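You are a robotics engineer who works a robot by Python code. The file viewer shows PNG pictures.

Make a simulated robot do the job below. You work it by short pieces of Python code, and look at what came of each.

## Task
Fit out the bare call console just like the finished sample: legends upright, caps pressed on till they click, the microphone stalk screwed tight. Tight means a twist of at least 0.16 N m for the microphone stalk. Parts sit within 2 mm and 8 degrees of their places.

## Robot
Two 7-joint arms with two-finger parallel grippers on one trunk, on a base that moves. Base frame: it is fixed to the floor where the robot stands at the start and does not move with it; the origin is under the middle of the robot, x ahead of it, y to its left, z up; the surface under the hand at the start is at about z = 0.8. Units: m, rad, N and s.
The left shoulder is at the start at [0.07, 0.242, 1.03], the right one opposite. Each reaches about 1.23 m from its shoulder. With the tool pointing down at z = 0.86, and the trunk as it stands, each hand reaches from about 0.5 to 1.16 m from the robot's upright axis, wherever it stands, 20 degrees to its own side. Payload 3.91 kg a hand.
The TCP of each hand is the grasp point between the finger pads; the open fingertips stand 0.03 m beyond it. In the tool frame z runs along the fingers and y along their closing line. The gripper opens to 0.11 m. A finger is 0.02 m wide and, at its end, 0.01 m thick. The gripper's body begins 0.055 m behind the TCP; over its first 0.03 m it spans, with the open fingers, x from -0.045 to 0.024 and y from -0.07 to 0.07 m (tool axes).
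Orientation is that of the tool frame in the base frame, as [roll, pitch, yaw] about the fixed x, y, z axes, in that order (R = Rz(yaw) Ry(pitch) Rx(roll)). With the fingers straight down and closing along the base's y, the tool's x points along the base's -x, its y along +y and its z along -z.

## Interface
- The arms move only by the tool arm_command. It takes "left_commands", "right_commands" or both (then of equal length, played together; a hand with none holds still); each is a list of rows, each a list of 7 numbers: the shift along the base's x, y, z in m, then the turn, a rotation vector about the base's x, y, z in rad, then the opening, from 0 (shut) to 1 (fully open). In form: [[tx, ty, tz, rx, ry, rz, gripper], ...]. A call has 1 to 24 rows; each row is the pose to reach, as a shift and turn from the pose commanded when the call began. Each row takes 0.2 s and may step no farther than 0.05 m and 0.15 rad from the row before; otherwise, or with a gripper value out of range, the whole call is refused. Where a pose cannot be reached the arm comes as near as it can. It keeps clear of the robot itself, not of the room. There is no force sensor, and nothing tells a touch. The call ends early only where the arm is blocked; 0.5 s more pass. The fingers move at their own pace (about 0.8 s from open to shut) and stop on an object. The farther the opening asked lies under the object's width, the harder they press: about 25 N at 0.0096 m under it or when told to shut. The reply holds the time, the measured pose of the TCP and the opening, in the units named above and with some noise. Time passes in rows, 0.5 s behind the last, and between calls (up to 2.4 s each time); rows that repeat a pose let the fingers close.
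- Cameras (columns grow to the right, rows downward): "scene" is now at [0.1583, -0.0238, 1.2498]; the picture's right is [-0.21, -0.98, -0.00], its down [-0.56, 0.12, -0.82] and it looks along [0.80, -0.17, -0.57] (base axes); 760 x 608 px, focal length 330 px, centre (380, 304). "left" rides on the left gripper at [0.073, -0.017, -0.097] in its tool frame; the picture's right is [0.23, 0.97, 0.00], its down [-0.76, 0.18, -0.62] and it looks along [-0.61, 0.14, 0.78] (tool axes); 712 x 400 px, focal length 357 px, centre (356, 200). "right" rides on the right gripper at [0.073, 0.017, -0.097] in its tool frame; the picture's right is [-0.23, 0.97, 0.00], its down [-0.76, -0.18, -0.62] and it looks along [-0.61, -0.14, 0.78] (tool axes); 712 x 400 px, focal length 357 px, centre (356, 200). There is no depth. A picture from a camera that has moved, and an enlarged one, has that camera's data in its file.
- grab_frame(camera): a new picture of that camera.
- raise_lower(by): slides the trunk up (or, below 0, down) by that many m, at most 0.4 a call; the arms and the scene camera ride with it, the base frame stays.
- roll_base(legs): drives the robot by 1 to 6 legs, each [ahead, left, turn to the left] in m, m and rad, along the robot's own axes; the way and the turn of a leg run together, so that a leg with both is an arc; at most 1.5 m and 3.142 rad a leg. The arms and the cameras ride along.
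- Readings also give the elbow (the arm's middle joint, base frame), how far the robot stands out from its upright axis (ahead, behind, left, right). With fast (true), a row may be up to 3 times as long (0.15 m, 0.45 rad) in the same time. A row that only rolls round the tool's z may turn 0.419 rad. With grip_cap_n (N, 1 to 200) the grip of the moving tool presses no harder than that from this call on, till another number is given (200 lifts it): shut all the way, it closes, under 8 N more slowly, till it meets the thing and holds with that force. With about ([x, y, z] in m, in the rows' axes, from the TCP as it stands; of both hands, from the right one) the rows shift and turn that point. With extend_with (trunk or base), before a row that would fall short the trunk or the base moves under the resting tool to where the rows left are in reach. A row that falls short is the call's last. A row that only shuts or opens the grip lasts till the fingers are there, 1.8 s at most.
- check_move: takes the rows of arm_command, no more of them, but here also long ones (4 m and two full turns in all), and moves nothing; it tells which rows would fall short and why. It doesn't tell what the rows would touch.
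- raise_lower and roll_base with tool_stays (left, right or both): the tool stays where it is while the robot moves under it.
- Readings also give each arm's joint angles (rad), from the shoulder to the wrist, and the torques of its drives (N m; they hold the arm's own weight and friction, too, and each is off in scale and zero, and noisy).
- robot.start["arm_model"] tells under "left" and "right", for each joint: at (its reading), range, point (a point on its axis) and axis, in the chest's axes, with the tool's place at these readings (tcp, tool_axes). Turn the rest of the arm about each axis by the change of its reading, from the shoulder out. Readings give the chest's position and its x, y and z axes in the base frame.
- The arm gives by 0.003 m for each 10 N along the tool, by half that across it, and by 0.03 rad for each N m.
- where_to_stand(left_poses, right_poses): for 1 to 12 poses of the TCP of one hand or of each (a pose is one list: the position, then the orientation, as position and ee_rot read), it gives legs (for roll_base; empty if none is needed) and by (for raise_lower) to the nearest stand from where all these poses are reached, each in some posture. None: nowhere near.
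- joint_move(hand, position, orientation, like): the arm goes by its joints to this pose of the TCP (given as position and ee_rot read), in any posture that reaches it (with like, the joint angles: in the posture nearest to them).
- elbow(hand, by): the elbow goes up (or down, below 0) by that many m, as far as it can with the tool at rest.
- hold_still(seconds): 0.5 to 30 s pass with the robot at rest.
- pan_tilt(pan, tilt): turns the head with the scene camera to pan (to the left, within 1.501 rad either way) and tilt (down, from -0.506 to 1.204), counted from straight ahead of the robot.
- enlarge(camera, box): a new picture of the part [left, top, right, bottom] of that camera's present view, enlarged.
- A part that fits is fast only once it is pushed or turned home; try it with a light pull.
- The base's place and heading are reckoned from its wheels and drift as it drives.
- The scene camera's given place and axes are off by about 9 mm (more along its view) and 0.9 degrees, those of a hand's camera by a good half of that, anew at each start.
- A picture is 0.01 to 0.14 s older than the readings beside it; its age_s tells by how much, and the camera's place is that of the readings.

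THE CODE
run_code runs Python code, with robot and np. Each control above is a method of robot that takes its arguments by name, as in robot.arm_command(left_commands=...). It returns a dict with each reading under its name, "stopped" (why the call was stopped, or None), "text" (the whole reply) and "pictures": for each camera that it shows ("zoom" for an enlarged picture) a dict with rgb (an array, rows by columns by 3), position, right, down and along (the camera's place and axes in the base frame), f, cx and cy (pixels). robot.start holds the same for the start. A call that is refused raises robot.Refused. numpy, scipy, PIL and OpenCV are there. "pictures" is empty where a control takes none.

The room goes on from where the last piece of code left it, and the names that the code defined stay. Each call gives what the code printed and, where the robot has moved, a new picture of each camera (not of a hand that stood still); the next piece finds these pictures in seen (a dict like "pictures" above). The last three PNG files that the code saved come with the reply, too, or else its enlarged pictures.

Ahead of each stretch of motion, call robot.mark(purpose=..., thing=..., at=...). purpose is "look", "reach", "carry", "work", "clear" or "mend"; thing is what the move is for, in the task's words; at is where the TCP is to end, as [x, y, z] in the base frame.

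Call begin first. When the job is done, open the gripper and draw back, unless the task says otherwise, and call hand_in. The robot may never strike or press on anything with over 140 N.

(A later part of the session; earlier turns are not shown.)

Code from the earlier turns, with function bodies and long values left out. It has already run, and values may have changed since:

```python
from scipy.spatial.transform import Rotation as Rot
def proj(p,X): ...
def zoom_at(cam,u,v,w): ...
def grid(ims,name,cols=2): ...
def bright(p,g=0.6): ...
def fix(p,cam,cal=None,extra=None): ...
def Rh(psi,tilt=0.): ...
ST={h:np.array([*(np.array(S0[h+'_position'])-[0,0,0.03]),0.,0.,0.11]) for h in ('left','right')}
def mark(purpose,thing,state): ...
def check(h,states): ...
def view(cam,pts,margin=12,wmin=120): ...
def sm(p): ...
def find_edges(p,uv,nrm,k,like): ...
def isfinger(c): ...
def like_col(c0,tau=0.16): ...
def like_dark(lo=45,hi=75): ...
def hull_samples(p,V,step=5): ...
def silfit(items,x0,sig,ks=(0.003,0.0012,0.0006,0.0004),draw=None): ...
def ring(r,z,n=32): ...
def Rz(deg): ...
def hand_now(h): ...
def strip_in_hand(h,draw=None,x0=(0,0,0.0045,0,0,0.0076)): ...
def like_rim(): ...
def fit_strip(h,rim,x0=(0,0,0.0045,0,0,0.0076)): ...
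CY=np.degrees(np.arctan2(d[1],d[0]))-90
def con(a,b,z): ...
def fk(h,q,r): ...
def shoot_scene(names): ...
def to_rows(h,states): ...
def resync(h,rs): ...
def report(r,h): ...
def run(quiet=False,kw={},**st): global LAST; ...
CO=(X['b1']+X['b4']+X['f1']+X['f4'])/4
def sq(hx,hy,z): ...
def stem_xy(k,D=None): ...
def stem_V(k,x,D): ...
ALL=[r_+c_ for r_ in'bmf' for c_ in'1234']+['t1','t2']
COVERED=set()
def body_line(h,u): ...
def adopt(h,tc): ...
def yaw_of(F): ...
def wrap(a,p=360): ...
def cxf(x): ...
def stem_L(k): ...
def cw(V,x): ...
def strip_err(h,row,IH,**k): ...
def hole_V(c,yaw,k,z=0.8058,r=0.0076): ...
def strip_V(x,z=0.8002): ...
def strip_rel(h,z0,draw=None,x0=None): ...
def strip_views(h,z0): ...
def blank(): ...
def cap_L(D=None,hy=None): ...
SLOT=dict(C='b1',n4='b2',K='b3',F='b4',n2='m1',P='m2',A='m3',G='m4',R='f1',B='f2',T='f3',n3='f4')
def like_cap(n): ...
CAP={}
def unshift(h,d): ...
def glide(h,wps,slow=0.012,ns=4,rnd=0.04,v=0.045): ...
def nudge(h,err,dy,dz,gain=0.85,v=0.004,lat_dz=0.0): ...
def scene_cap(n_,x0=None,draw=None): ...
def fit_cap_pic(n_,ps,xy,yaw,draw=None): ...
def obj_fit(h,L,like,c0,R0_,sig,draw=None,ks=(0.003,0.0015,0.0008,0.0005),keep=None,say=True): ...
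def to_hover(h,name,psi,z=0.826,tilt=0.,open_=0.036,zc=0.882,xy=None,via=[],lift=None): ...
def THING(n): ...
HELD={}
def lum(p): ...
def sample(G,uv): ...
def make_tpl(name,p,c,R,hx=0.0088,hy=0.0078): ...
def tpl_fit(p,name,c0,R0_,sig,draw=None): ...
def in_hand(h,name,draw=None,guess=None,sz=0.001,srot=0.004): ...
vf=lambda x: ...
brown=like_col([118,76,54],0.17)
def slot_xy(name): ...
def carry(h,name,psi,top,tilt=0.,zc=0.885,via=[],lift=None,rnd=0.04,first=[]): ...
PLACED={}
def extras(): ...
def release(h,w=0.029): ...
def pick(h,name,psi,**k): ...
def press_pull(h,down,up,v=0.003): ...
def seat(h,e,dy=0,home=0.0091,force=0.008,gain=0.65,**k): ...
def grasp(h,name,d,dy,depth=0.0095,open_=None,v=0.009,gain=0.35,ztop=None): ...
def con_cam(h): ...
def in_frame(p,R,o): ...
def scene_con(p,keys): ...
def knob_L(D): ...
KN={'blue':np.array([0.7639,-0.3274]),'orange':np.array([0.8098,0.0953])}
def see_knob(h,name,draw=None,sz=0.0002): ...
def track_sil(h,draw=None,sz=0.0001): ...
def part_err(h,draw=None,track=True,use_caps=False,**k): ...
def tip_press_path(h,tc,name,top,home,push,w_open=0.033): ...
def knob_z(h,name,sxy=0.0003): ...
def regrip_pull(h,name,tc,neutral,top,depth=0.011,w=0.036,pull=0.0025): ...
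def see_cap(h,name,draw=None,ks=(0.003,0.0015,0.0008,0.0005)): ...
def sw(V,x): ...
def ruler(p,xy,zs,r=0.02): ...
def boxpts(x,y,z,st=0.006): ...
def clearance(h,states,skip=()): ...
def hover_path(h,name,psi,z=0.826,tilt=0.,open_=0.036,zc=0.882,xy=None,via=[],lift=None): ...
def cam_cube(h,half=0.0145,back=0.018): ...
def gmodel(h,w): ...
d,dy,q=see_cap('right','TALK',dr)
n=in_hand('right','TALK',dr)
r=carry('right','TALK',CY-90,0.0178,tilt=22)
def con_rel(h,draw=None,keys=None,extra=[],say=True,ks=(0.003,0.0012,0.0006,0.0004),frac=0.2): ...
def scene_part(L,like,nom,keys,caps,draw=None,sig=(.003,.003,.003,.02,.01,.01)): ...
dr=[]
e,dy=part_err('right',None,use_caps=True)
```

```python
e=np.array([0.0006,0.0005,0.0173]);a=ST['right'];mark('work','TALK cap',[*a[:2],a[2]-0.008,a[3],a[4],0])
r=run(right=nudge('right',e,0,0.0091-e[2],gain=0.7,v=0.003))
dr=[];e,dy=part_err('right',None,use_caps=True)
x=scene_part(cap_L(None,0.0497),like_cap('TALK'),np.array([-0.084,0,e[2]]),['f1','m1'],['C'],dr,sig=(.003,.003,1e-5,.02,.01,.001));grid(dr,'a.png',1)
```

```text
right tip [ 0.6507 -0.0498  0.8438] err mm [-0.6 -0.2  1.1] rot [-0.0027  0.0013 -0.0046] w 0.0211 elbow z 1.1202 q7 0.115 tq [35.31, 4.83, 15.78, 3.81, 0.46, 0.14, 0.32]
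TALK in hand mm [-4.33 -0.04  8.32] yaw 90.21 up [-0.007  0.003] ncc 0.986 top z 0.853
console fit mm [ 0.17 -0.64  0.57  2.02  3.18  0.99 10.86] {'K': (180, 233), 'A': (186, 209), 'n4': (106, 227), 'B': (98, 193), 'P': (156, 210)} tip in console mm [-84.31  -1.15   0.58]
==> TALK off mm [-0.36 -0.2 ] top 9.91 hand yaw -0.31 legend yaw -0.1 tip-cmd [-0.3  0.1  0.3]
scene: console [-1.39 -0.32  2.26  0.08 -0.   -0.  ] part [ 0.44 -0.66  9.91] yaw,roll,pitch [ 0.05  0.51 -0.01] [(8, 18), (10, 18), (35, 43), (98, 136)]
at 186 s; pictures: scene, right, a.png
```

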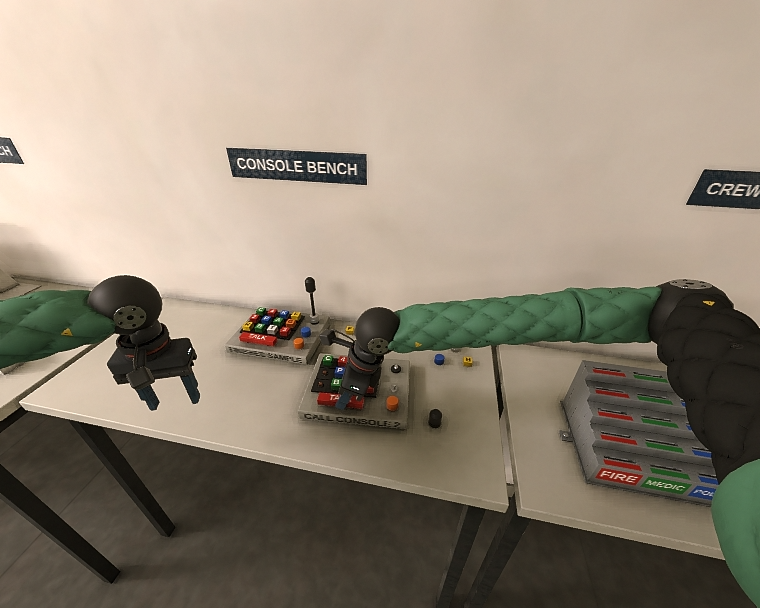

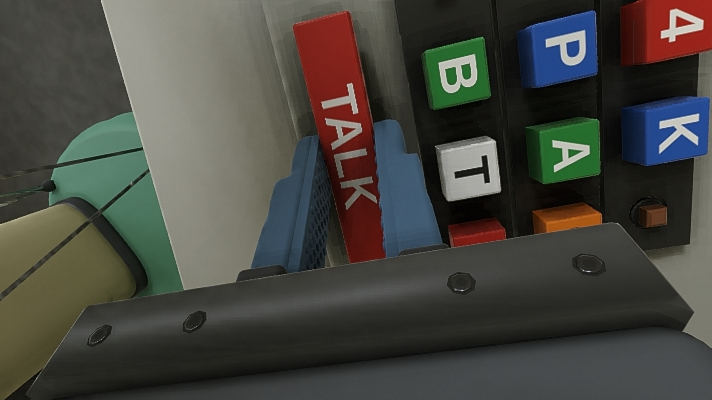

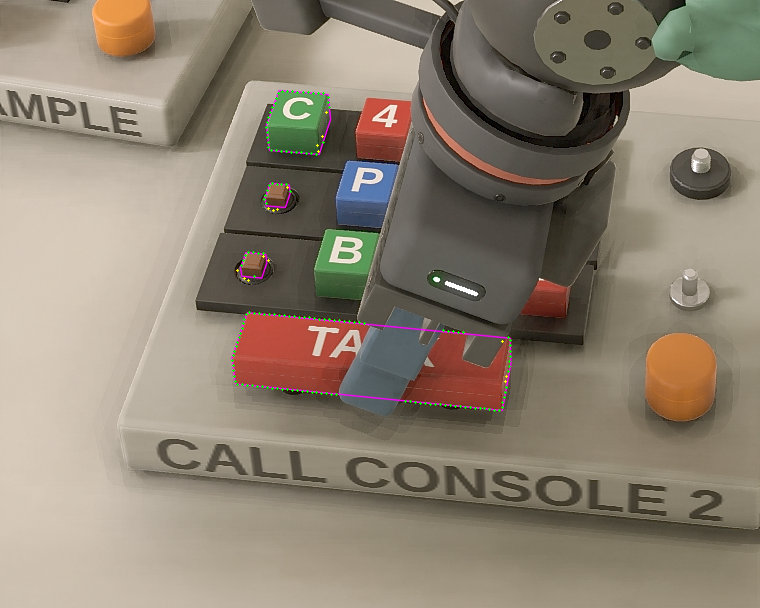

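```python
def down_dir(h):
    "commanded shift per unit of depth that makes a vertical force with a leaning tool"
    z=Rh(ST[h][3],ST[h][4])[:,2];f=np.array([0,0,-1.]);d=0.15*f+0.15*(f@z)*z;return d/-d[2]
def push(h,dist,v=0.003):
    a=ST[h].copy();n=int(np.ceil(abs(dist)/v));d=np.r_[down_dir(h),0,0,0];return np.array([a+d*dist*k/n for k in range(1,n+1)])
r=run(right=push('right',0.008))
in_hand('right','TALK',None,guess=HELD['right'],sz=0.002,srot=0.02)
e,dy=part_err('right',None,track=False,use_caps=True);dr=[]
x=scene_part(cap_L(None,0.0497),like_cap('TALK'),np.array([-0.084,0,e[2]]),['f1','m1'],['C'],dr,sig=(.003,.003,1e-5,.02,.01,.001));grid(dr,'a.png',1)
```

```text
right tip [ 0.6514 -0.0509  0.8416] err mm [-0.4 -2.8  7. ] rot [ 0.0027 -0.0045 -0.0021] w 0.0211 elbow z 1.121 q7 0.115 tq [25.68, 2.59, 8.96, 3.14, 0.86, 0.84, 0.5]
TALK in hand mm [-4.4   0.01  8.36] yaw 90.2 up [-0.019  0.008] ncc 0.987 top z 0.8521
console fit mm [ 0.48 -1.63  0.81  2.63  3.42  0.01 10.87] {'K': (189, 233), 'A': (190, 207), 'n4': (106, 225), 'B': (114, 193), 'P': (156, 210)} tip in console mm [-84.12  -0.77  -0.57]
==> TALK off mm [-0.16  0.17] top 8.84 hand yaw -0.32 legend yaw -0.1 tip-cmd [-0.5 -1.   7.1]
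scene: console [-1.12 -0.3   2.55  0.09 -0.   -0.01] part [ 0.54 -0.38  8.84] yaw,roll,pitch [ 0.02  0.39 -0.01] [(10, 18), (11, 18), (37, 43), (95, 135)]
at 187 s; pictures: scene, a.png
```

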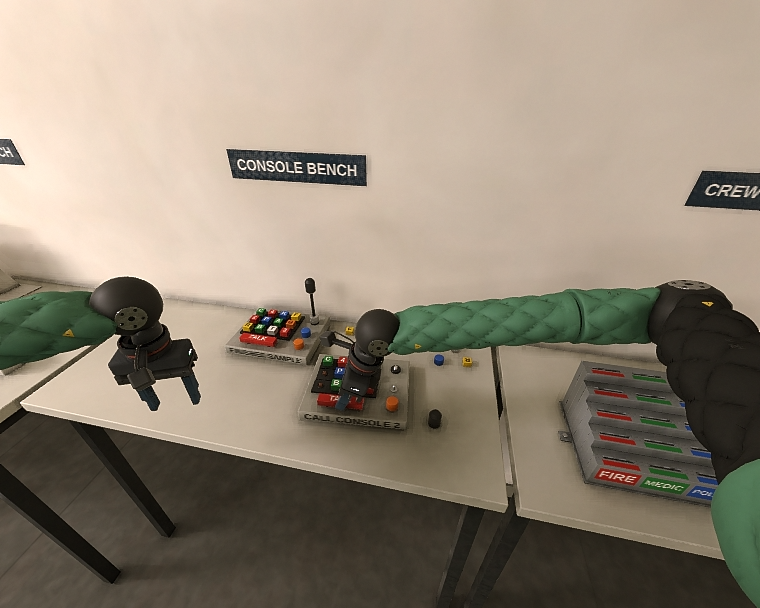

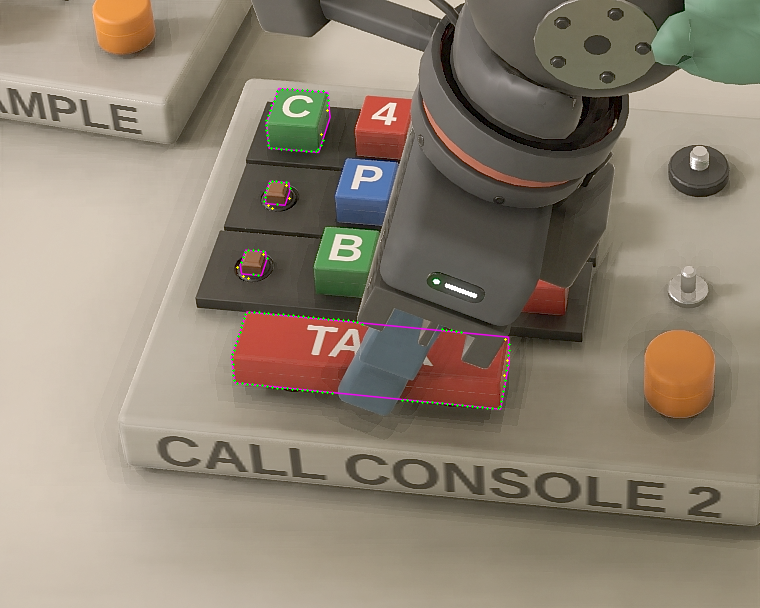

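```python
r=run(right=push('right',-0.0105,v=0.006))
in_hand('right','TALK',None,guess=HELD['right'],sz=0.002,srot=0.02)
e,dy=part_err('right',None,track=False,use_caps=True);dr=[]
x=scene_part(cap_L(None,0.0497),like_cap('TALK'),np.array([-0.084,0,e[2]]),['f1','m1'],['C'],dr,sig=(.003,.003,1e-5,.02,.01,.001))
dr=[];ps=scene_cap('F',draw=dr) if False else None
pF2=view('scene',[*CAP['F'][:2],0.81]);fit_cap_pic('F',pF2,CAP['F'],CAP['F'][2],dr);grid(dr,'a.png',1)
```

```text
right tip [ 0.6515 -0.051   0.8416] err mm [ 0.3 -1.  -3.5] rot [ 0.0011 -0.0029 -0.0038] w 0.0211 elbow z 1.1172 q7 0.117 tq [40.14, 5.72, 18.86, 6.77, 0.99, 0.44, 0.49]
TALK in hand mm [-4.4   0.    8.38] yaw 90.2 up [-0.021  0.013] ncc 0.987 top z 0.852
console fit mm [ 0.02  0.57  0.78  4.79  1.2  -0.02 10.87] {'K': (173, 233), 'A': (182, 212), 'n4': (107, 229), 'B': (100, 194), 'P': (159, 214)} tip in console mm [-84.11  -0.77  -0.6 ]
==> TALK off mm [-0.14  0.19] top 8.81 hand yaw -0.31 legend yaw -0.1 tip-cmd [ 0.1  0.8 -3.4]
scene: console [-0.88 -0.32  1.62  0.12 -0.01 -0.01] part [ 0.6  -0.48  8.81] yaw,roll,pitch [ 0.38  0.74 -0.01] [(11, 18), (9, 18), (35, 43), (95, 136)]
F [  0.9414  -0.1104 -20.3229] [(30, 34)] wall 0.058
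at 187 s; pictures: scene, a.png
```

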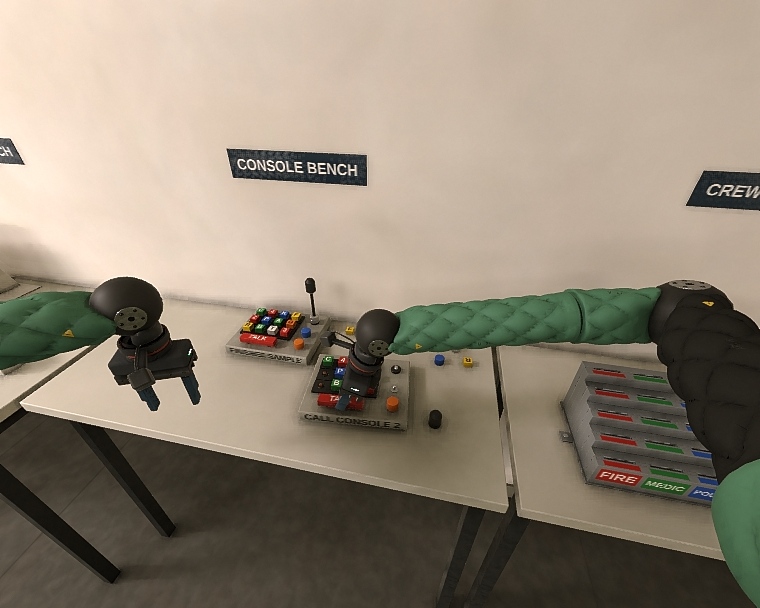

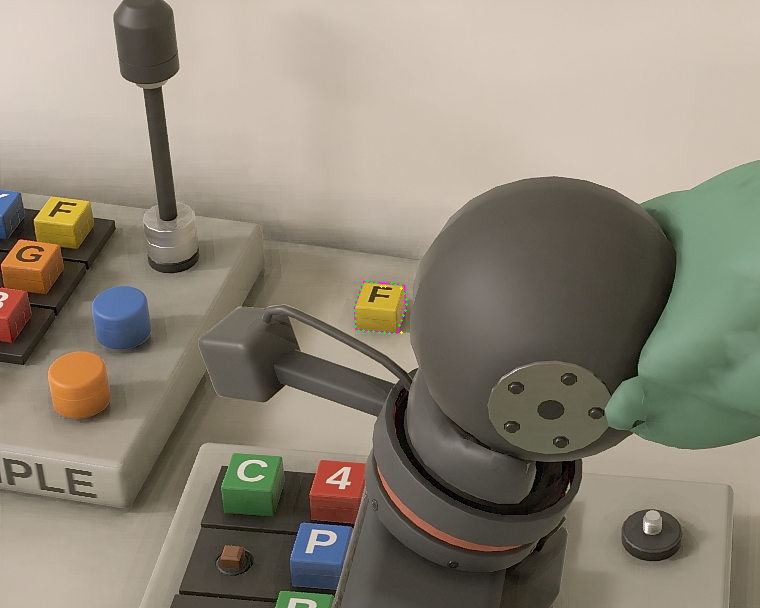

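```python
release('right',0.028)
s=hover_path('right','F',CAP['F'][2],tilt=-12,z=0.827);e_=s[-1].copy();e_[2]=0.806;s2=np.vstack([s,e_]);print(len(s))
cl=clearance('right',s2);rr_=robot.check_move(right_commands=to_rows('right',s2));print(rr_['text'])
assert cl>0.014 and 'every row' in rr_['text']
to_hover('right','F',CAP['F'][2],tilt=-12,z=0.827)
dr=[];d,dy,q=see_cap('right','F',dr);grid(dr,'a.png',1)
```

```text
18
clearance {'wall': (0.0283, 'box'), 'sample mic': (0.0286, 'body'), 'loose stalk': (0.237, 'body')}
every row is in reach
right tip [ 0.9403 -0.1114  0.8268] err mm [-1.1 -1.  -0.2] rot [-0.008   0.0055  0.0001] w 0.0355 elbow z 1.1699 q7 -1.808 tq [53.0, 1.81, 17.92, 0.45, 0.29, 0.27, 0.32]
F top minus tip mm [  0.62   0.34 -11.58] yaw diff -0.03 [(155, 179)] z by size 1.13 moved [-1.  -0.3] ST err [-1.6 -0.6  0.4]
at 192 s; pictures: scene, right, a.png
```

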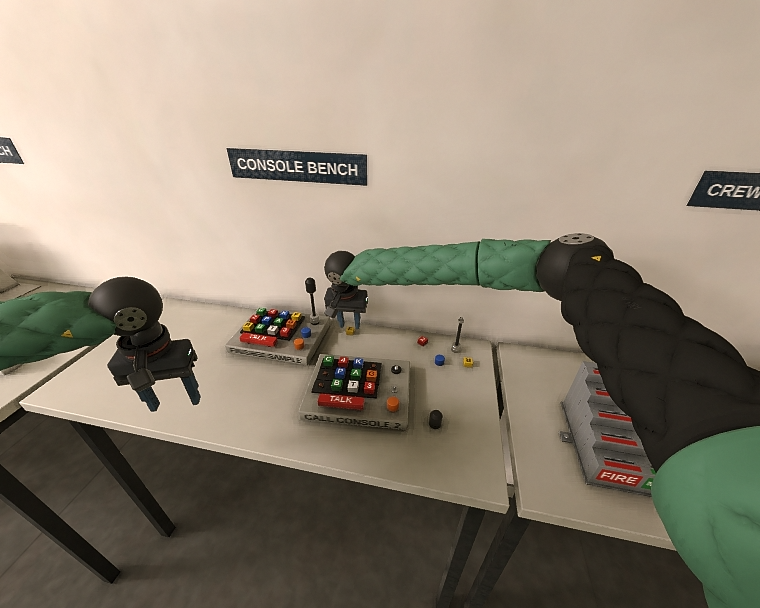

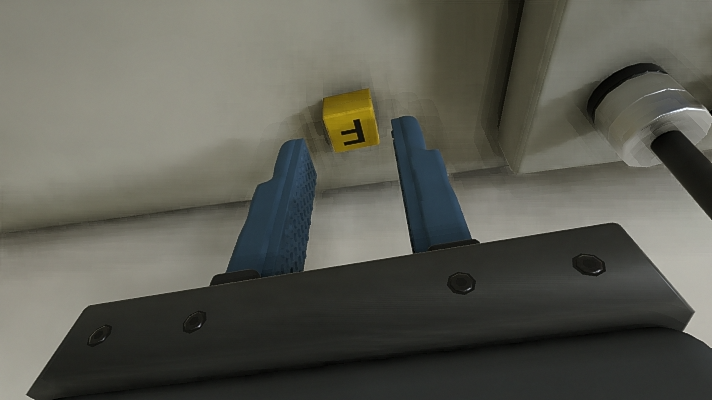

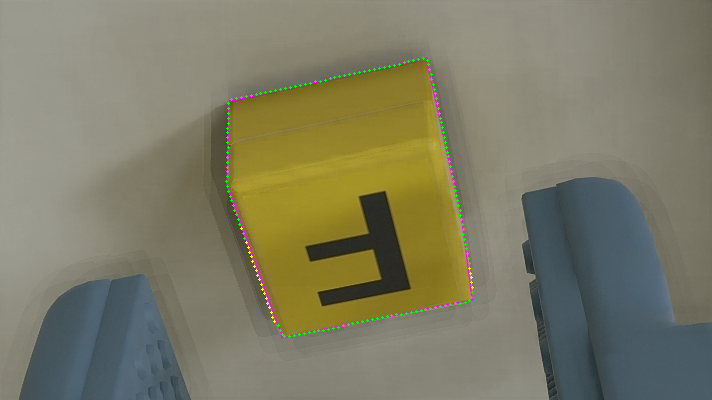

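```python
pnut=fix(zoom_at('right',635,115,200),'right')
r=grasp('right','F',d+Rz(CAP['F'][2])@[0.003,0,0],dy,depth=0.0095);dr=[];n=in_hand('right','F',dr);assert n>0.9 and 0.019<r['right_grip_width']<0.023
r=carry('right','F',CY,0.0178,tilt=-12);e,dy=part_err('right',dr,use_caps=True);grid([dr[1],bright(pnut)],'a.png')
```

```text
right tip [ 0.9415 -0.1108  0.8045] err mm [-1.1 -0.2 -1.2] rot [-0.0064 -0.0014  0.0023] w 0.0214 elbow z 1.162 q7 -1.805 tq [52.8, 1.22, 17.77, 0.9, 0.3, 0.34, 0.44]
F in hand mm [ 1.15 -0.01  9.67] yaw 0.57 up [-0.001  0.003] ncc 0.961 top z 0.8161
right tip [ 0.7495 -0.1433  0.851 ] err mm [-0.3 -1.1  0.5] rot [-0.005   0.0022  0.0012] w 0.0214 elbow z 1.1944 q7 -1.532 tq [42.06, 1.09, 17.74, 2.06, 0.24, 0.27, 0.43]
F in hand mm [ 1.15 -0.04  9.67] yaw 0.55 up [-0.001  0.002] ncc 0.939 top z 0.8611
console fit mm [-0.72 -2.06  1.59  0.92 -0.63  5.9  10.82] {'K': (143, 183), 'A': (83, 191), 'C': (168, 208), 'n4': (155, 191), 'G': (172, 186)} tip in console mm [ 39.56 -57.43   7.53]
==> F off mm [ 0.61 -0.43] top 17.22 hand yaw 0.01 legend yaw 0.6 tip-cmd [ 0.1 -0.6 -0.6]
at 197 s; pictures: scene, right, a.png
```

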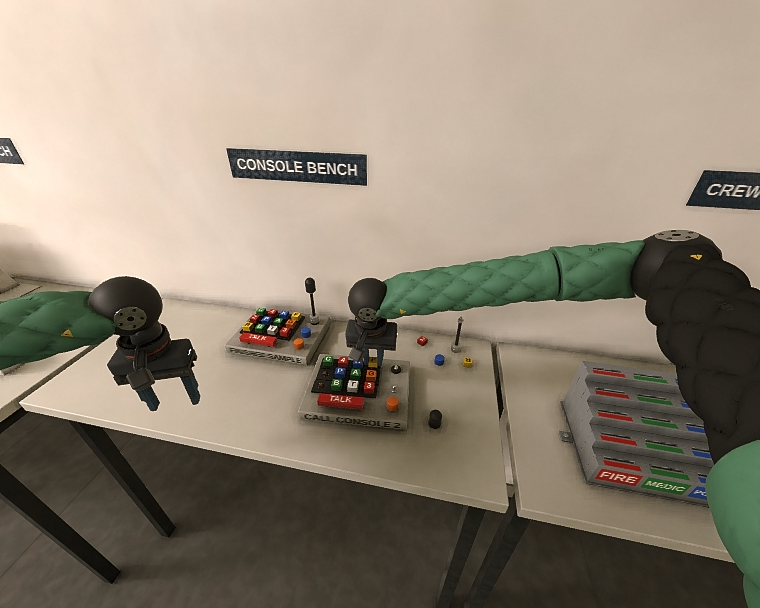

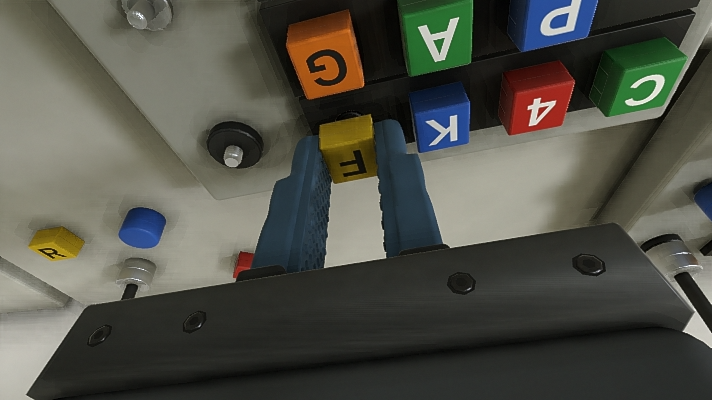

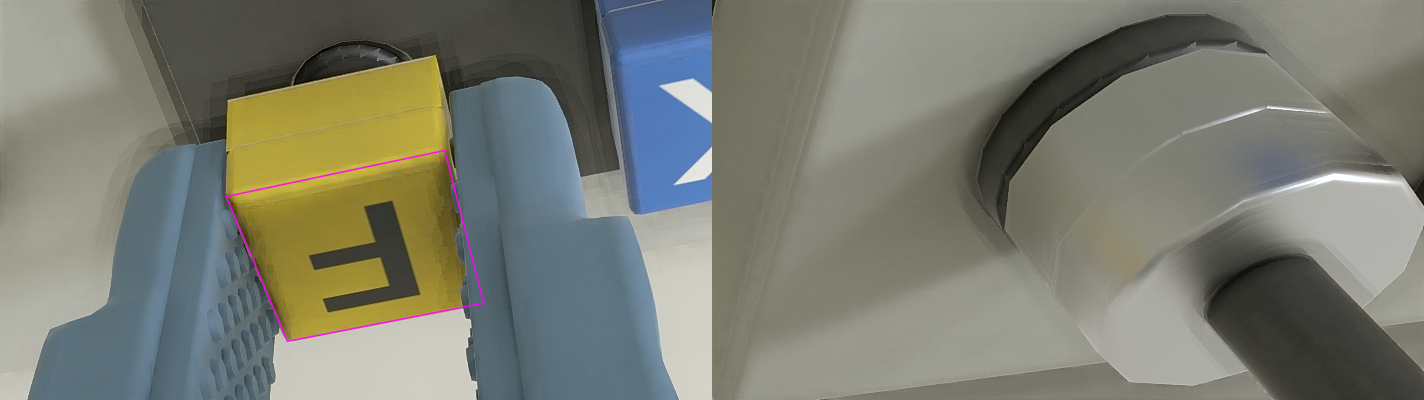

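```python
def press_pull(h,down,up,v=0.003):
    a=ST[h].copy();d=np.r_[down_dir(h),0,0,0];n=int(np.ceil(down/v));rows=[a+d*down*k/n for k in range(1,n+1)];rows.append(rows[-1]);b=rows[-1]
    m=int(np.ceil((down+up)/0.006));rows+=[b-d*(down+up)*k/m for k in range(1,m+1)]
    return run(**{h:np.array(rows)})
e=seat('right',e,dy,gain=0.55,use_caps=True)
```

```text
right tip [ 0.7501 -0.1427  0.8419] err mm [ 0.5 -0.9 -0.5] rot [-0.0069  0.0028  0.0018] w 0.0214 elbow z 1.1897 q7 -1.529 tq [40.45, 0.35, 16.44, 2.53, 0.53, 0.26, 0.41]
F in hand mm [ 1.15 -0.04  9.66] yaw 0.57 up [-0.     0.002] ncc 0.946 top z 0.8524
==> F off mm [0.11 0.32] top 9.7 hand yaw -0.01 legend yaw 0.6 tip-cmd [ 0.  -0.1  0. ]
right tip [ 0.7503 -0.1441  0.8417] err mm [ 0.9 -2.4 -2.7] rot [-0.0078  0.0031  0.0016] w 0.0214 elbow z 1.1896 q7 -1.531 tq [44.67, -0.45, 20.47, 4.3, 0.72, 0.03, 0.43]
F in hand mm [ 1.16 -0.06  9.66] yaw 0.49 up [0.003 0.007] ncc 0.948 top z 0.852
==> F off mm [ 0.43 -0.07] top 8.61 hand yaw 0.01 legend yaw 0.6 tip-cmd [ 0.4 -0.7 -3.1]
SEATED F
at 199 s; pictures: scene, right, a.png
```

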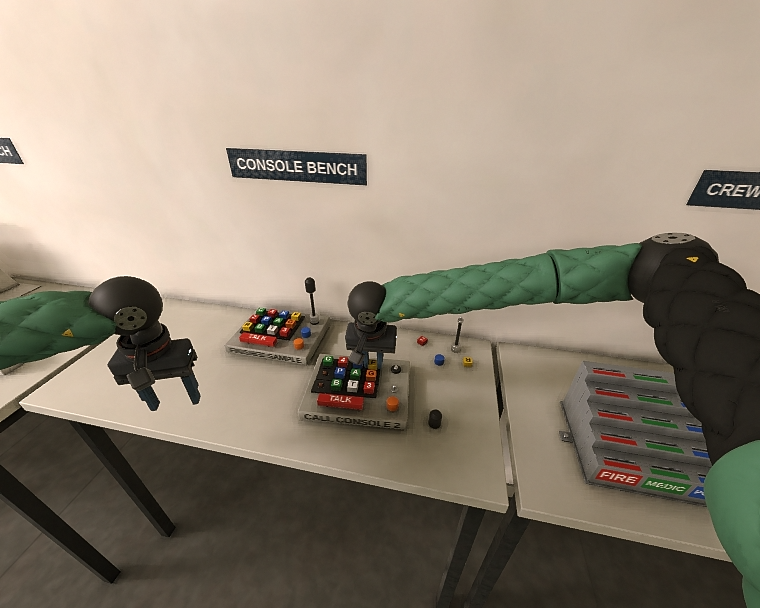

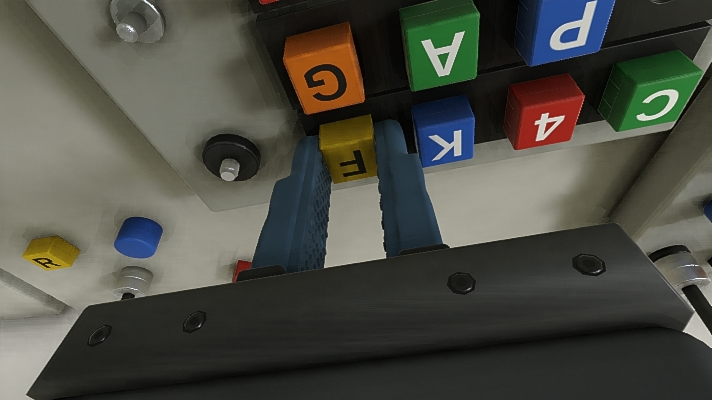

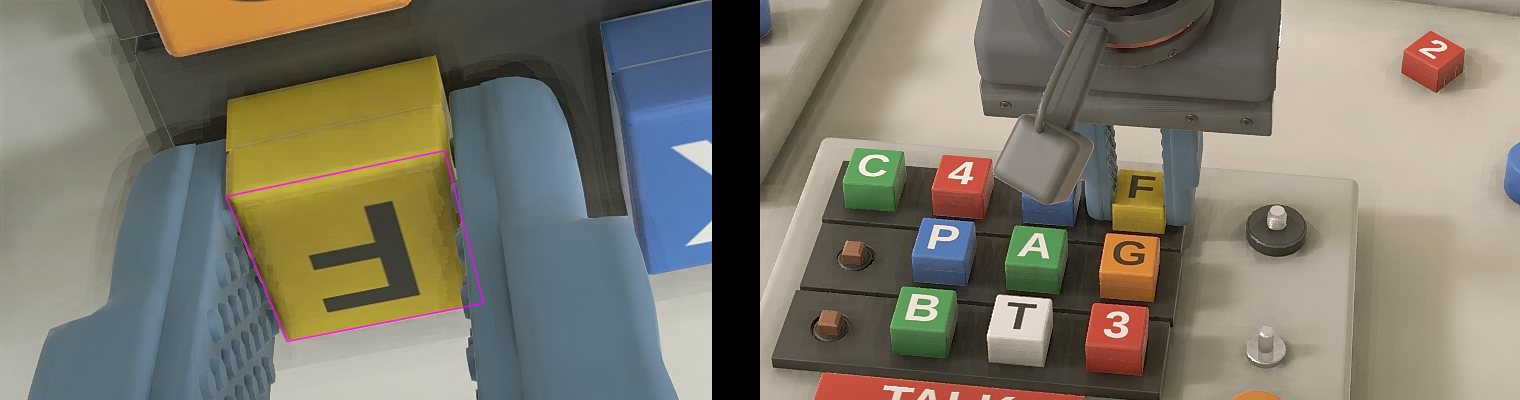

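```python
def static_clear(h,xy,psi,tilt,z=0.8055,w=0.036):
    a=ST[h].copy();ST[h]=np.array([*xy,z+0.06,psi,tilt,w]);print(round(psi,1),tilt,end=' ');clearance(h,[[*xy,z+0.03,psi,tilt,w],[*xy,z,psi,tilt,w]],skip=('sample mic',));ST[h]=a
for tl in(-10,-15,-20): static_clear('right',CAP['n2'][:2],CAP['n2'][2],tl)
for tl in(0,-10,-15): static_clear('right',CAP['R'][:2],CAP['R'][2]-180,tl)
for ps_ in(-19,-40,-60,-80): static_clear('right',KN['blue'],ps_,0,0.807,0.04)
```

```text
-55.4 -10 clearance {'wall': (0.0174, 'body'), 'loose stalk': (0.0322, 'body')}
-55.4 -15 clearance {'wall': (0.024, 'body'), 'loose stalk': (0.0383, 'body')}
-55.4 -20 clearance {'wall': (0.0307, 'body'), 'loose stalk': (0.0448, 'body')}
-21.9 0 clearance {'wall': (0.0481, 'wrist'), 'loose stalk': (0.0013, 'box')}
-21.9 -10 clearance {'wall': (0.0865, 'box'), 'loose stalk': (0.0149, 'box')}
-21.9 -15 clearance {'wall': (0.0946, 'box'), 'loose stalk': (0.0227, 'box')}
-19 0 clearance {'wall': (0.0585, 'wrist'), 'loose stalk': (0.0199, 'box')}
-40 0 clearance {'wall': (0.0582, 'wrist'), 'loose stalk': (0.0162, 'box')}
-60 0 clearance {'wall': (0.0585, 'wrist'), 'loose stalk': (0.0203, 'box')}
-80 0 clearance {'wall': (0.0584, 'wrist'), 'loose stalk': (0.0158, 'box')}
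at 199 s; pictures: none, as the robot has not moved
```

```python
run0=run
def run(quiet=False,kw={},safe=0.010,**st):
    for h,s in st.items():
        if len(s)>6:
            import io,contextlib
            with contextlib.redirect_stdout(io.StringIO()) as o: c=clearance(h,np.array(s))
            if c<safe: print(o.getvalue());raise RuntimeError('too close, not moved')
    return run0(quiet,kw,**st)
def pick(h,name,psi,tilt=0.,z=0.826,**k):
    to_hover(h,name,psi,tilt=tilt,z=z,**k);dr=[];d,dy,q=see_cap(h,name,dr)
    if not(np.abs(d[:2]).max()<0.004 and abs(dy)<4 and q[0]>0.4*q[1]): grid(dr,'a.png');raise RuntimeError('check the picture')
    r=grasp(h,name,d+Rz(psi)@[-0.00025*tilt,0,0],dy,depth=0.0095-abs(tilt)*0.00004);n=in_hand(h,name,dr);grid(dr,'a.png');assert n>0.9 and 0.019<r[h+'_grip_width']<0.023
release('right',0.028);pick('right','R',CAP['R'][2]-180,tilt=-15,z=0.828)
r=carry('right','R',CY-180,0.0178,tilt=-15);e,dy=part_err('right',use_caps=True)
```

```text
right tip [ 0.742  -0.3994  0.828 ] err mm [-0.2 -0.  -0. ] rot [-0.0005  0.0054  0.0053] w 0.0355 elbow z 1.1909 q7 -1.826 tq [33.15, 0.93, 17.85, 2.68, 0.41, 0.37, 0.37]
R top minus tip mm [ -1.18  -0.46 -12.51] yaw diff 1.79 [(173, 179)] z by size 0.89 moved [-0.9  0.9] ST err [0.2 1.4 0.2]
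right tip [ 0.7433 -0.4021  0.8064] err mm [ 0.4 -2.1  0.1] rot [ 0.0019 -0.002  -0.0023] w 0.0213 elbow z 1.1853 q7 -1.833 tq [32.54, 0.76, 17.1, 2.44, 0.49, 0.25, 0.38]
R in hand mm [0.04 0.14 8.74] yaw -179.71 up [-0.002  0.004] ncc 0.972 top z 0.8166
right tip [ 0.7116 -0.0073  0.8511] err mm [-0.4  1.3 -0.6] rot [0.0044 0.0051 0.0023] w 0.0213 elbow z 1.1331 q7 1.517 tq [46.52, 1.37, 18.42, 2.96, 0.69, 0.34, 0.37]
R in hand mm [-0.07  0.17  8.76] yaw -179.75 up [ 0.006 -0.008] ncc 0.898 top z 0.8605
console fit mm [ 0.17 -1.85  1.14  1.47  1.32 -2.31 10.85] {'m1': (106, 121), 'n3': (165, 209), 'B': (132, 183), 'P': (123, 194), 'TALK': (199, 295)} tip in console mm [-41.12  58.48   8.58]
==> R off mm [-0.72  1.31] top 17.0 hand yaw 0.1 legend yaw 0.3 tip-cmd [-0.8  1.6 -0.8]
at 213 s; pictures: scene, right, a.png
```

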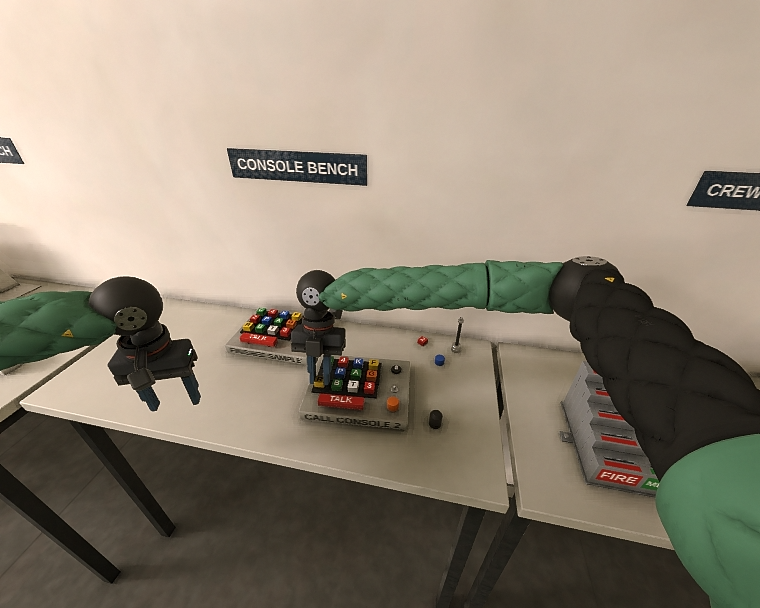

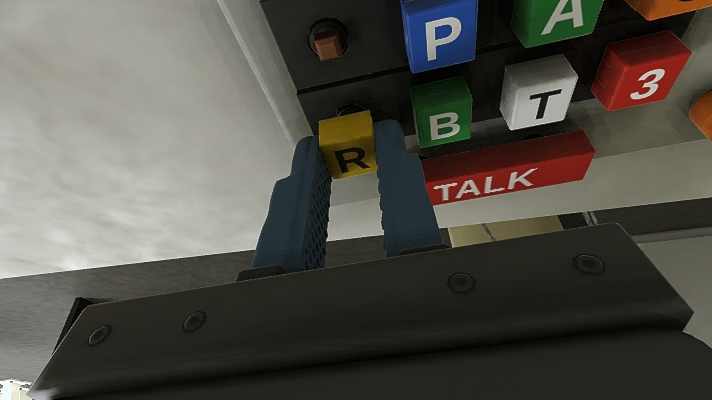

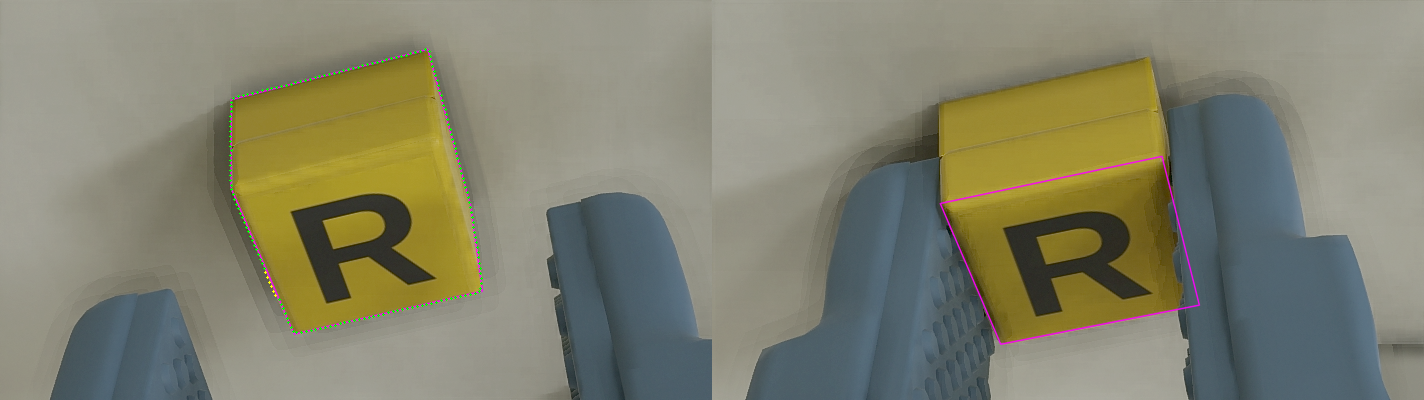

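```python
e=seat('right',e,dy,gain=0.6,use_caps=True)
```

```text
right tip [ 0.7117 -0.0091  0.8445] err mm [-0.5  0.4  0.7] rot [0.0044 0.0051 0.0023] w 0.0213 elbow z 1.1312 q7 1.513 tq [44.68, 1.41, 17.6, 2.77, 0.58, 0.23, 0.34]
R in hand mm [-0.06  0.17  8.75] yaw -179.75 up [ 0.004 -0.008] ncc 0.911 top z 0.8536
==> R off mm [0.25 0.18] top 10.42 hand yaw 0.12 legend yaw 0.3 tip-cmd [-0.5  1.   0.6]
right tip [ 0.7106 -0.009   0.8433] err mm [-1.8  0.5 -2.5] rot [-0.0014  0.0007  0.0014] w 0.0213 elbow z 1.1334 q7 1.517 tq [48.48, 1.31, 19.6, 2.97, 0.75, -0.17, 0.36]
R in hand mm [-0.01  0.14  8.73] yaw -179.63 up [ 0.002 -0.004] ncc 0.91 top z 0.853
==> R off mm [ 0.   -0.05] top 9.11 hand yaw -0.01 legend yaw 0.3 tip-cmd [-1.   0.9 -2.8]
SEATED R
at 215 s; pictures: scene, right, a.png
```

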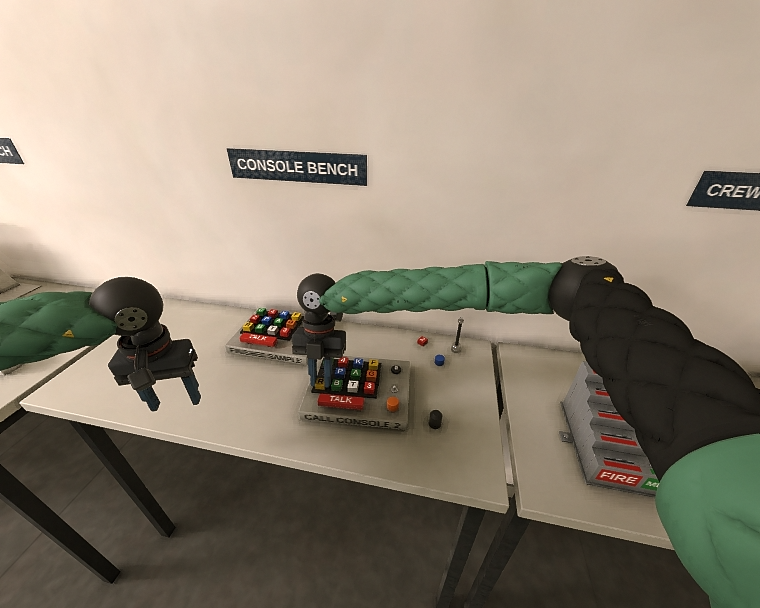

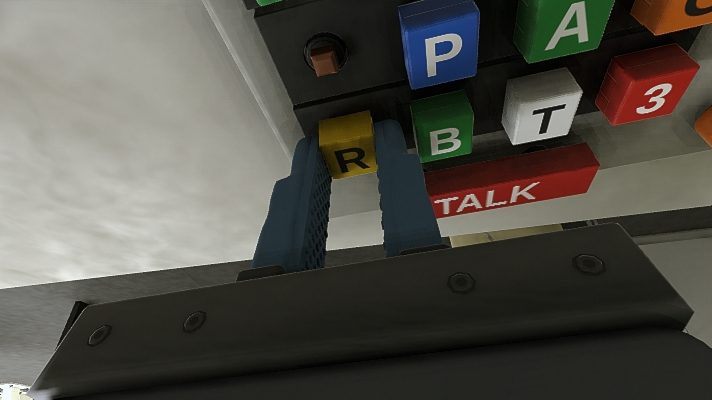

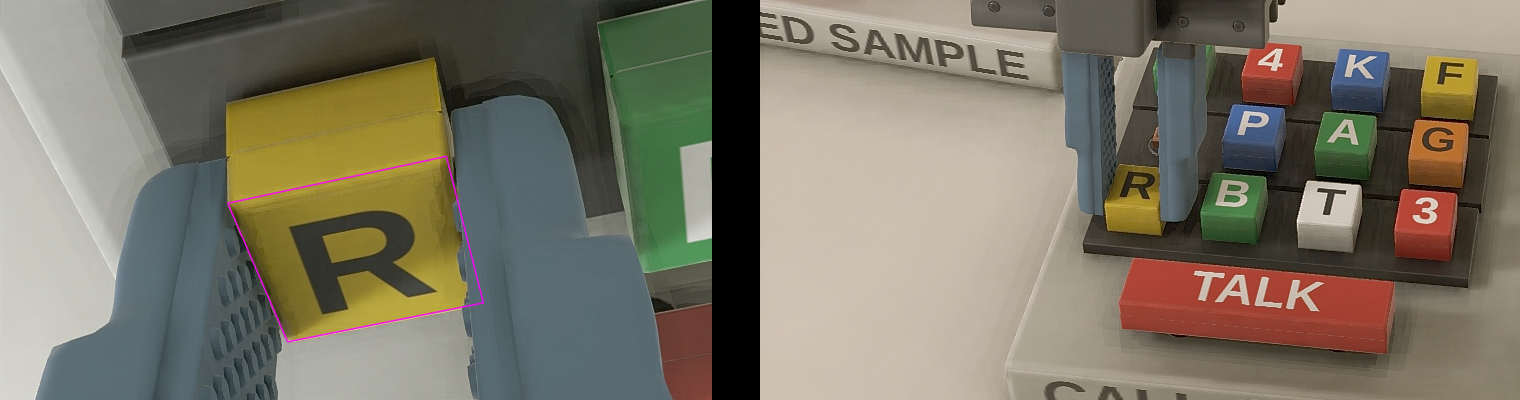

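```python
release('right',0.028)
s=hover_path('right','n2',CAP['n2'][2],tilt=-20,z=0.829);clearance('right',s);check('right',s[:24]);print(len(s))
pick('right','n2',CAP['n2'][2],tilt=-20,z=0.829)
r=carry('right','n2',CY,0.0178,tilt=-20);e,dy=part_err('right',use_caps=True)
```

```text
clearance {'wall': (0.0307, 'body'), 'sample mic': (0.0738, 'cam'), 'loose stalk': (0.0448, 'body')}
every row is in reach
24
right tip [ 0.8514 -0.3101  0.8279] err mm [ 0.3 -1.2 -1.1] rot [0.0044 0.006  0.0009] w 0.0356 elbow z 1.1927 q7 -1.187 tq [44.06, 0.49, 17.95, 0.69, 0.21, 0.55, 0.41]
n2 top minus tip mm [ -0.89   0.64 -13.31] yaw diff -0.81 [(144, 179)] z by size 0.88 moved [-0.8  0.7] ST err [ 0.1  0.  -0.1]
right tip [ 0.8509 -0.3108  0.806 ] err mm [-0.9 -0.7 -0.6] rot [0.0018 0.0064 0.0011] w 0.0213 elbow z 1.1787 q7 -1.175 tq [44.08, 1.81, 17.95, 1.4, 0.18, 0.47, 0.4]
n2 in hand mm [ 1.39 -0.18  8.57] yaw -0.24 up [-0.001  0.001] ncc 0.988 top z 0.8161
right tip [ 0.7517 -0.023   0.8487] err mm [ 0.1 -0.9 -2.9] rot [-0.0044  0.0005 -0.0022] w 0.0213 elbow z 1.2005 q7 -1.306 tq [45.07, 1.04, 17.52, 2.31, 0.18, 0.37, 0.45]
n2 in hand mm [ 1.4  -0.15  8.57] yaw -0.22 up [-0.006 -0.001] ncc 0.985 top z 0.8587
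console fit mm [-1.33 -0.04  0.62  3.72  2.88  2.6  10.83] {'K': (121, 178), 'A': (163, 193), 'C': (45, 172), 'n4': (13, 173), 'G': (171, 201), 'n3': (115, 221), 'B': (183, 195), 'P': (118, 185), 'F': (141, 186), 'R': (179, 191)} tip in console mm [ 1.8  57.09  7.1 ]
==> n2 off mm [ 0.16 -0.  ] top 15.63 hand yaw -0.33 legend yaw -0.4 tip-cmd [-0.3 -0.1 -2.2]
at 226 s; pictures: scene, right, a.png
```

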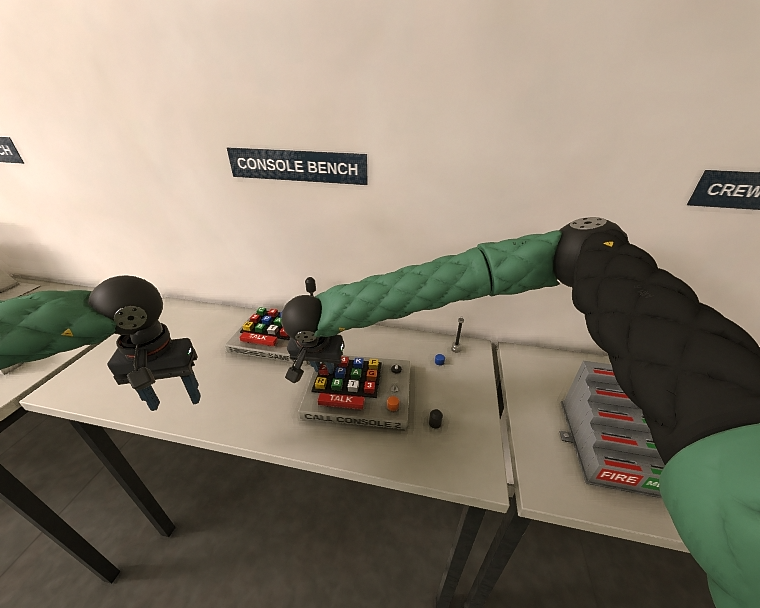

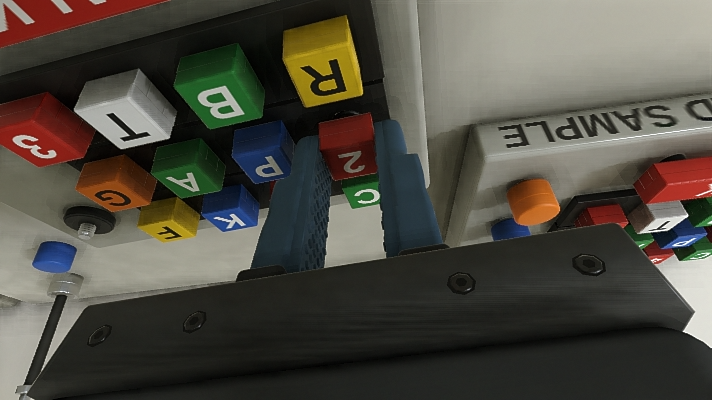

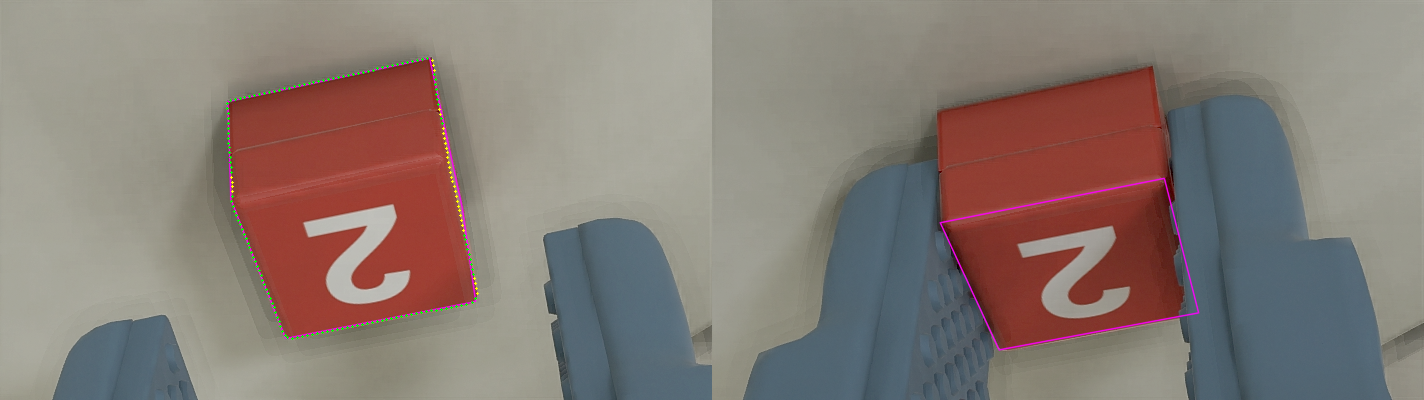

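```python
e[2]+=0.0005
e=seat('right',e,dy,gain=0.5,use_caps=True)
```

```text
right tip [ 0.7508 -0.0233  0.8433] err mm [-0.8 -1.2 -1.3] rot [-0.0044  0.0005 -0.0022] w 0.0213 elbow z 1.194 q7 -1.304 tq [44.25, 0.29, 17.59, 2.03, 0.1, 0.19, 0.36]
n2 in hand mm [ 1.39 -0.15  8.57] yaw -0.22 up [-0.006  0.001] ncc 0.986 top z 0.8537
==> n2 off mm [0.46 0.19] top 9.72 hand yaw -0.36 legend yaw -0.5 tip-cmd [ 0.1 -0.1 -1. ]
right tip [ 0.7518 -0.0231  0.8466] err mm [ 0.6 -1.1  0. ] rot [-0.0044  0.0005 -0.0022] w 0.0213 elbow z 1.1995 q7 -1.306 tq [45.02, 0.46, 17.63, 2.38, 0.19, 0.48, 0.4]
n2 in hand mm [ 1.39 -0.16  8.57] yaw -0.17 up [-0.005  0.002] ncc 0.986 top z 0.8567
==> n2 off mm [0.59 0.12] top 12.09 hand yaw -0.34 legend yaw -0.4 tip-cmd [ 0.5 -0.3 -0.7]
NOT HOME n2
at 229 s; pictures: scene, right, a.png
```

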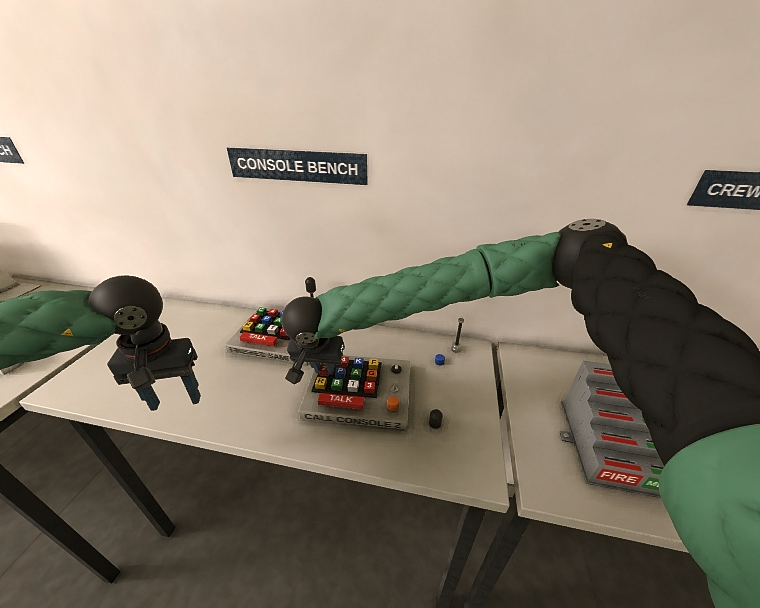

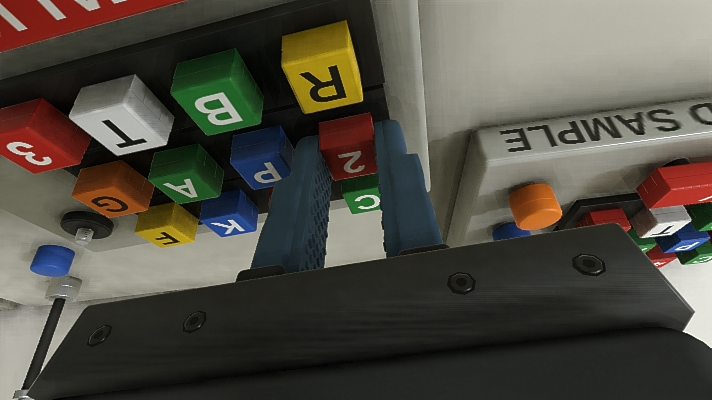

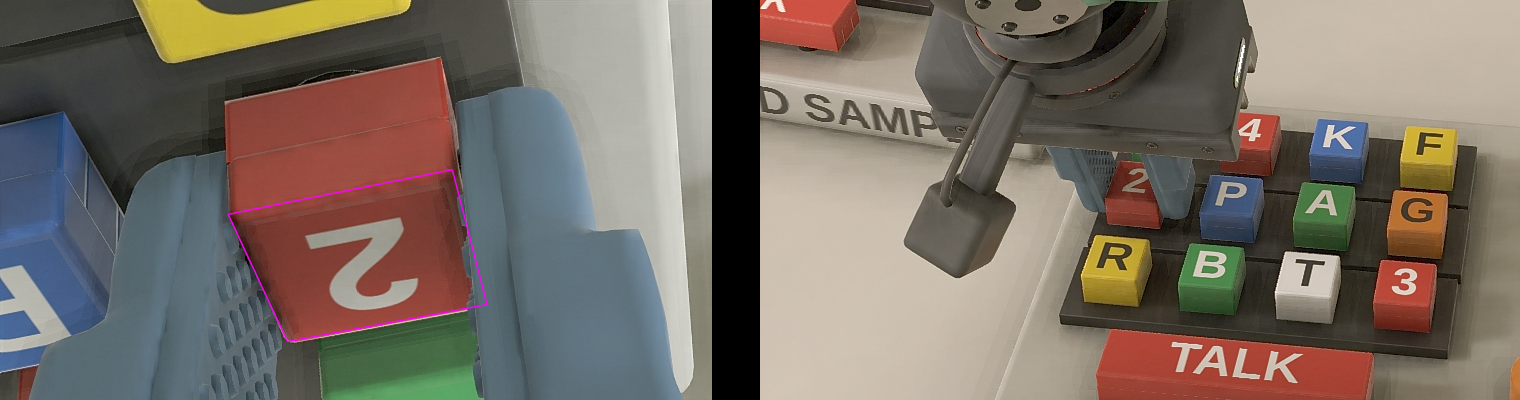

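```python
mark('work','2 cap',ST['right']-[0,0,0.003,0,0,0])
r=run(right=push('right',0.013));e,dy=part_err('right',None,use_caps=True,say=False)
if e[2]<0.0092:
    r=run(right=push('right',-0.0125,v=0.0065));e,dy=part_err('right',None,use_caps=True,say=False)
blank()
```

```text
right tip [ 0.7525 -0.0231  0.8415] err mm [-0.9 -0.4  7.9] rot [-0.0053  0.0008 -0.0005] w 0.0213 elbow z 1.1936 q7 -1.306 tq [32.36, -1.41, 9.33, 0.0, 0.6, -0.77, 0.49]
n2 in hand mm [ 1.44 -0.18  8.55] yaw -0.14 up [-0.01   0.003] ncc 0.986 top z 0.8512
==> n2 off mm [ 0.6  -0.22] top 8.48 hand yaw -0.37 legend yaw -0.4 tip-cmd [-1.7  0.1  8.7]
right tip [ 0.7525 -0.0231  0.8415] err mm [ 1.1 -1.2 -4.5] rot [-0.0048  0.0081 -0.0062] w 0.0213 elbow z 1.1955 q7 -1.307 tq [49.59, 1.0, 20.89, 1.69, -0.41, 0.45, 0.39]
n2 in hand mm [ 1.44 -0.18  8.56] yaw -0.19 up [-0.002  0.003] ncc 0.986 top z 0.853
==> n2 off mm [ 0.73 -0.22] top 8.44 hand yaw -0.34 legend yaw -0.4 tip-cmd [ 0.4 -0.6 -3.8]
at 231 s; pictures: scene, right
```

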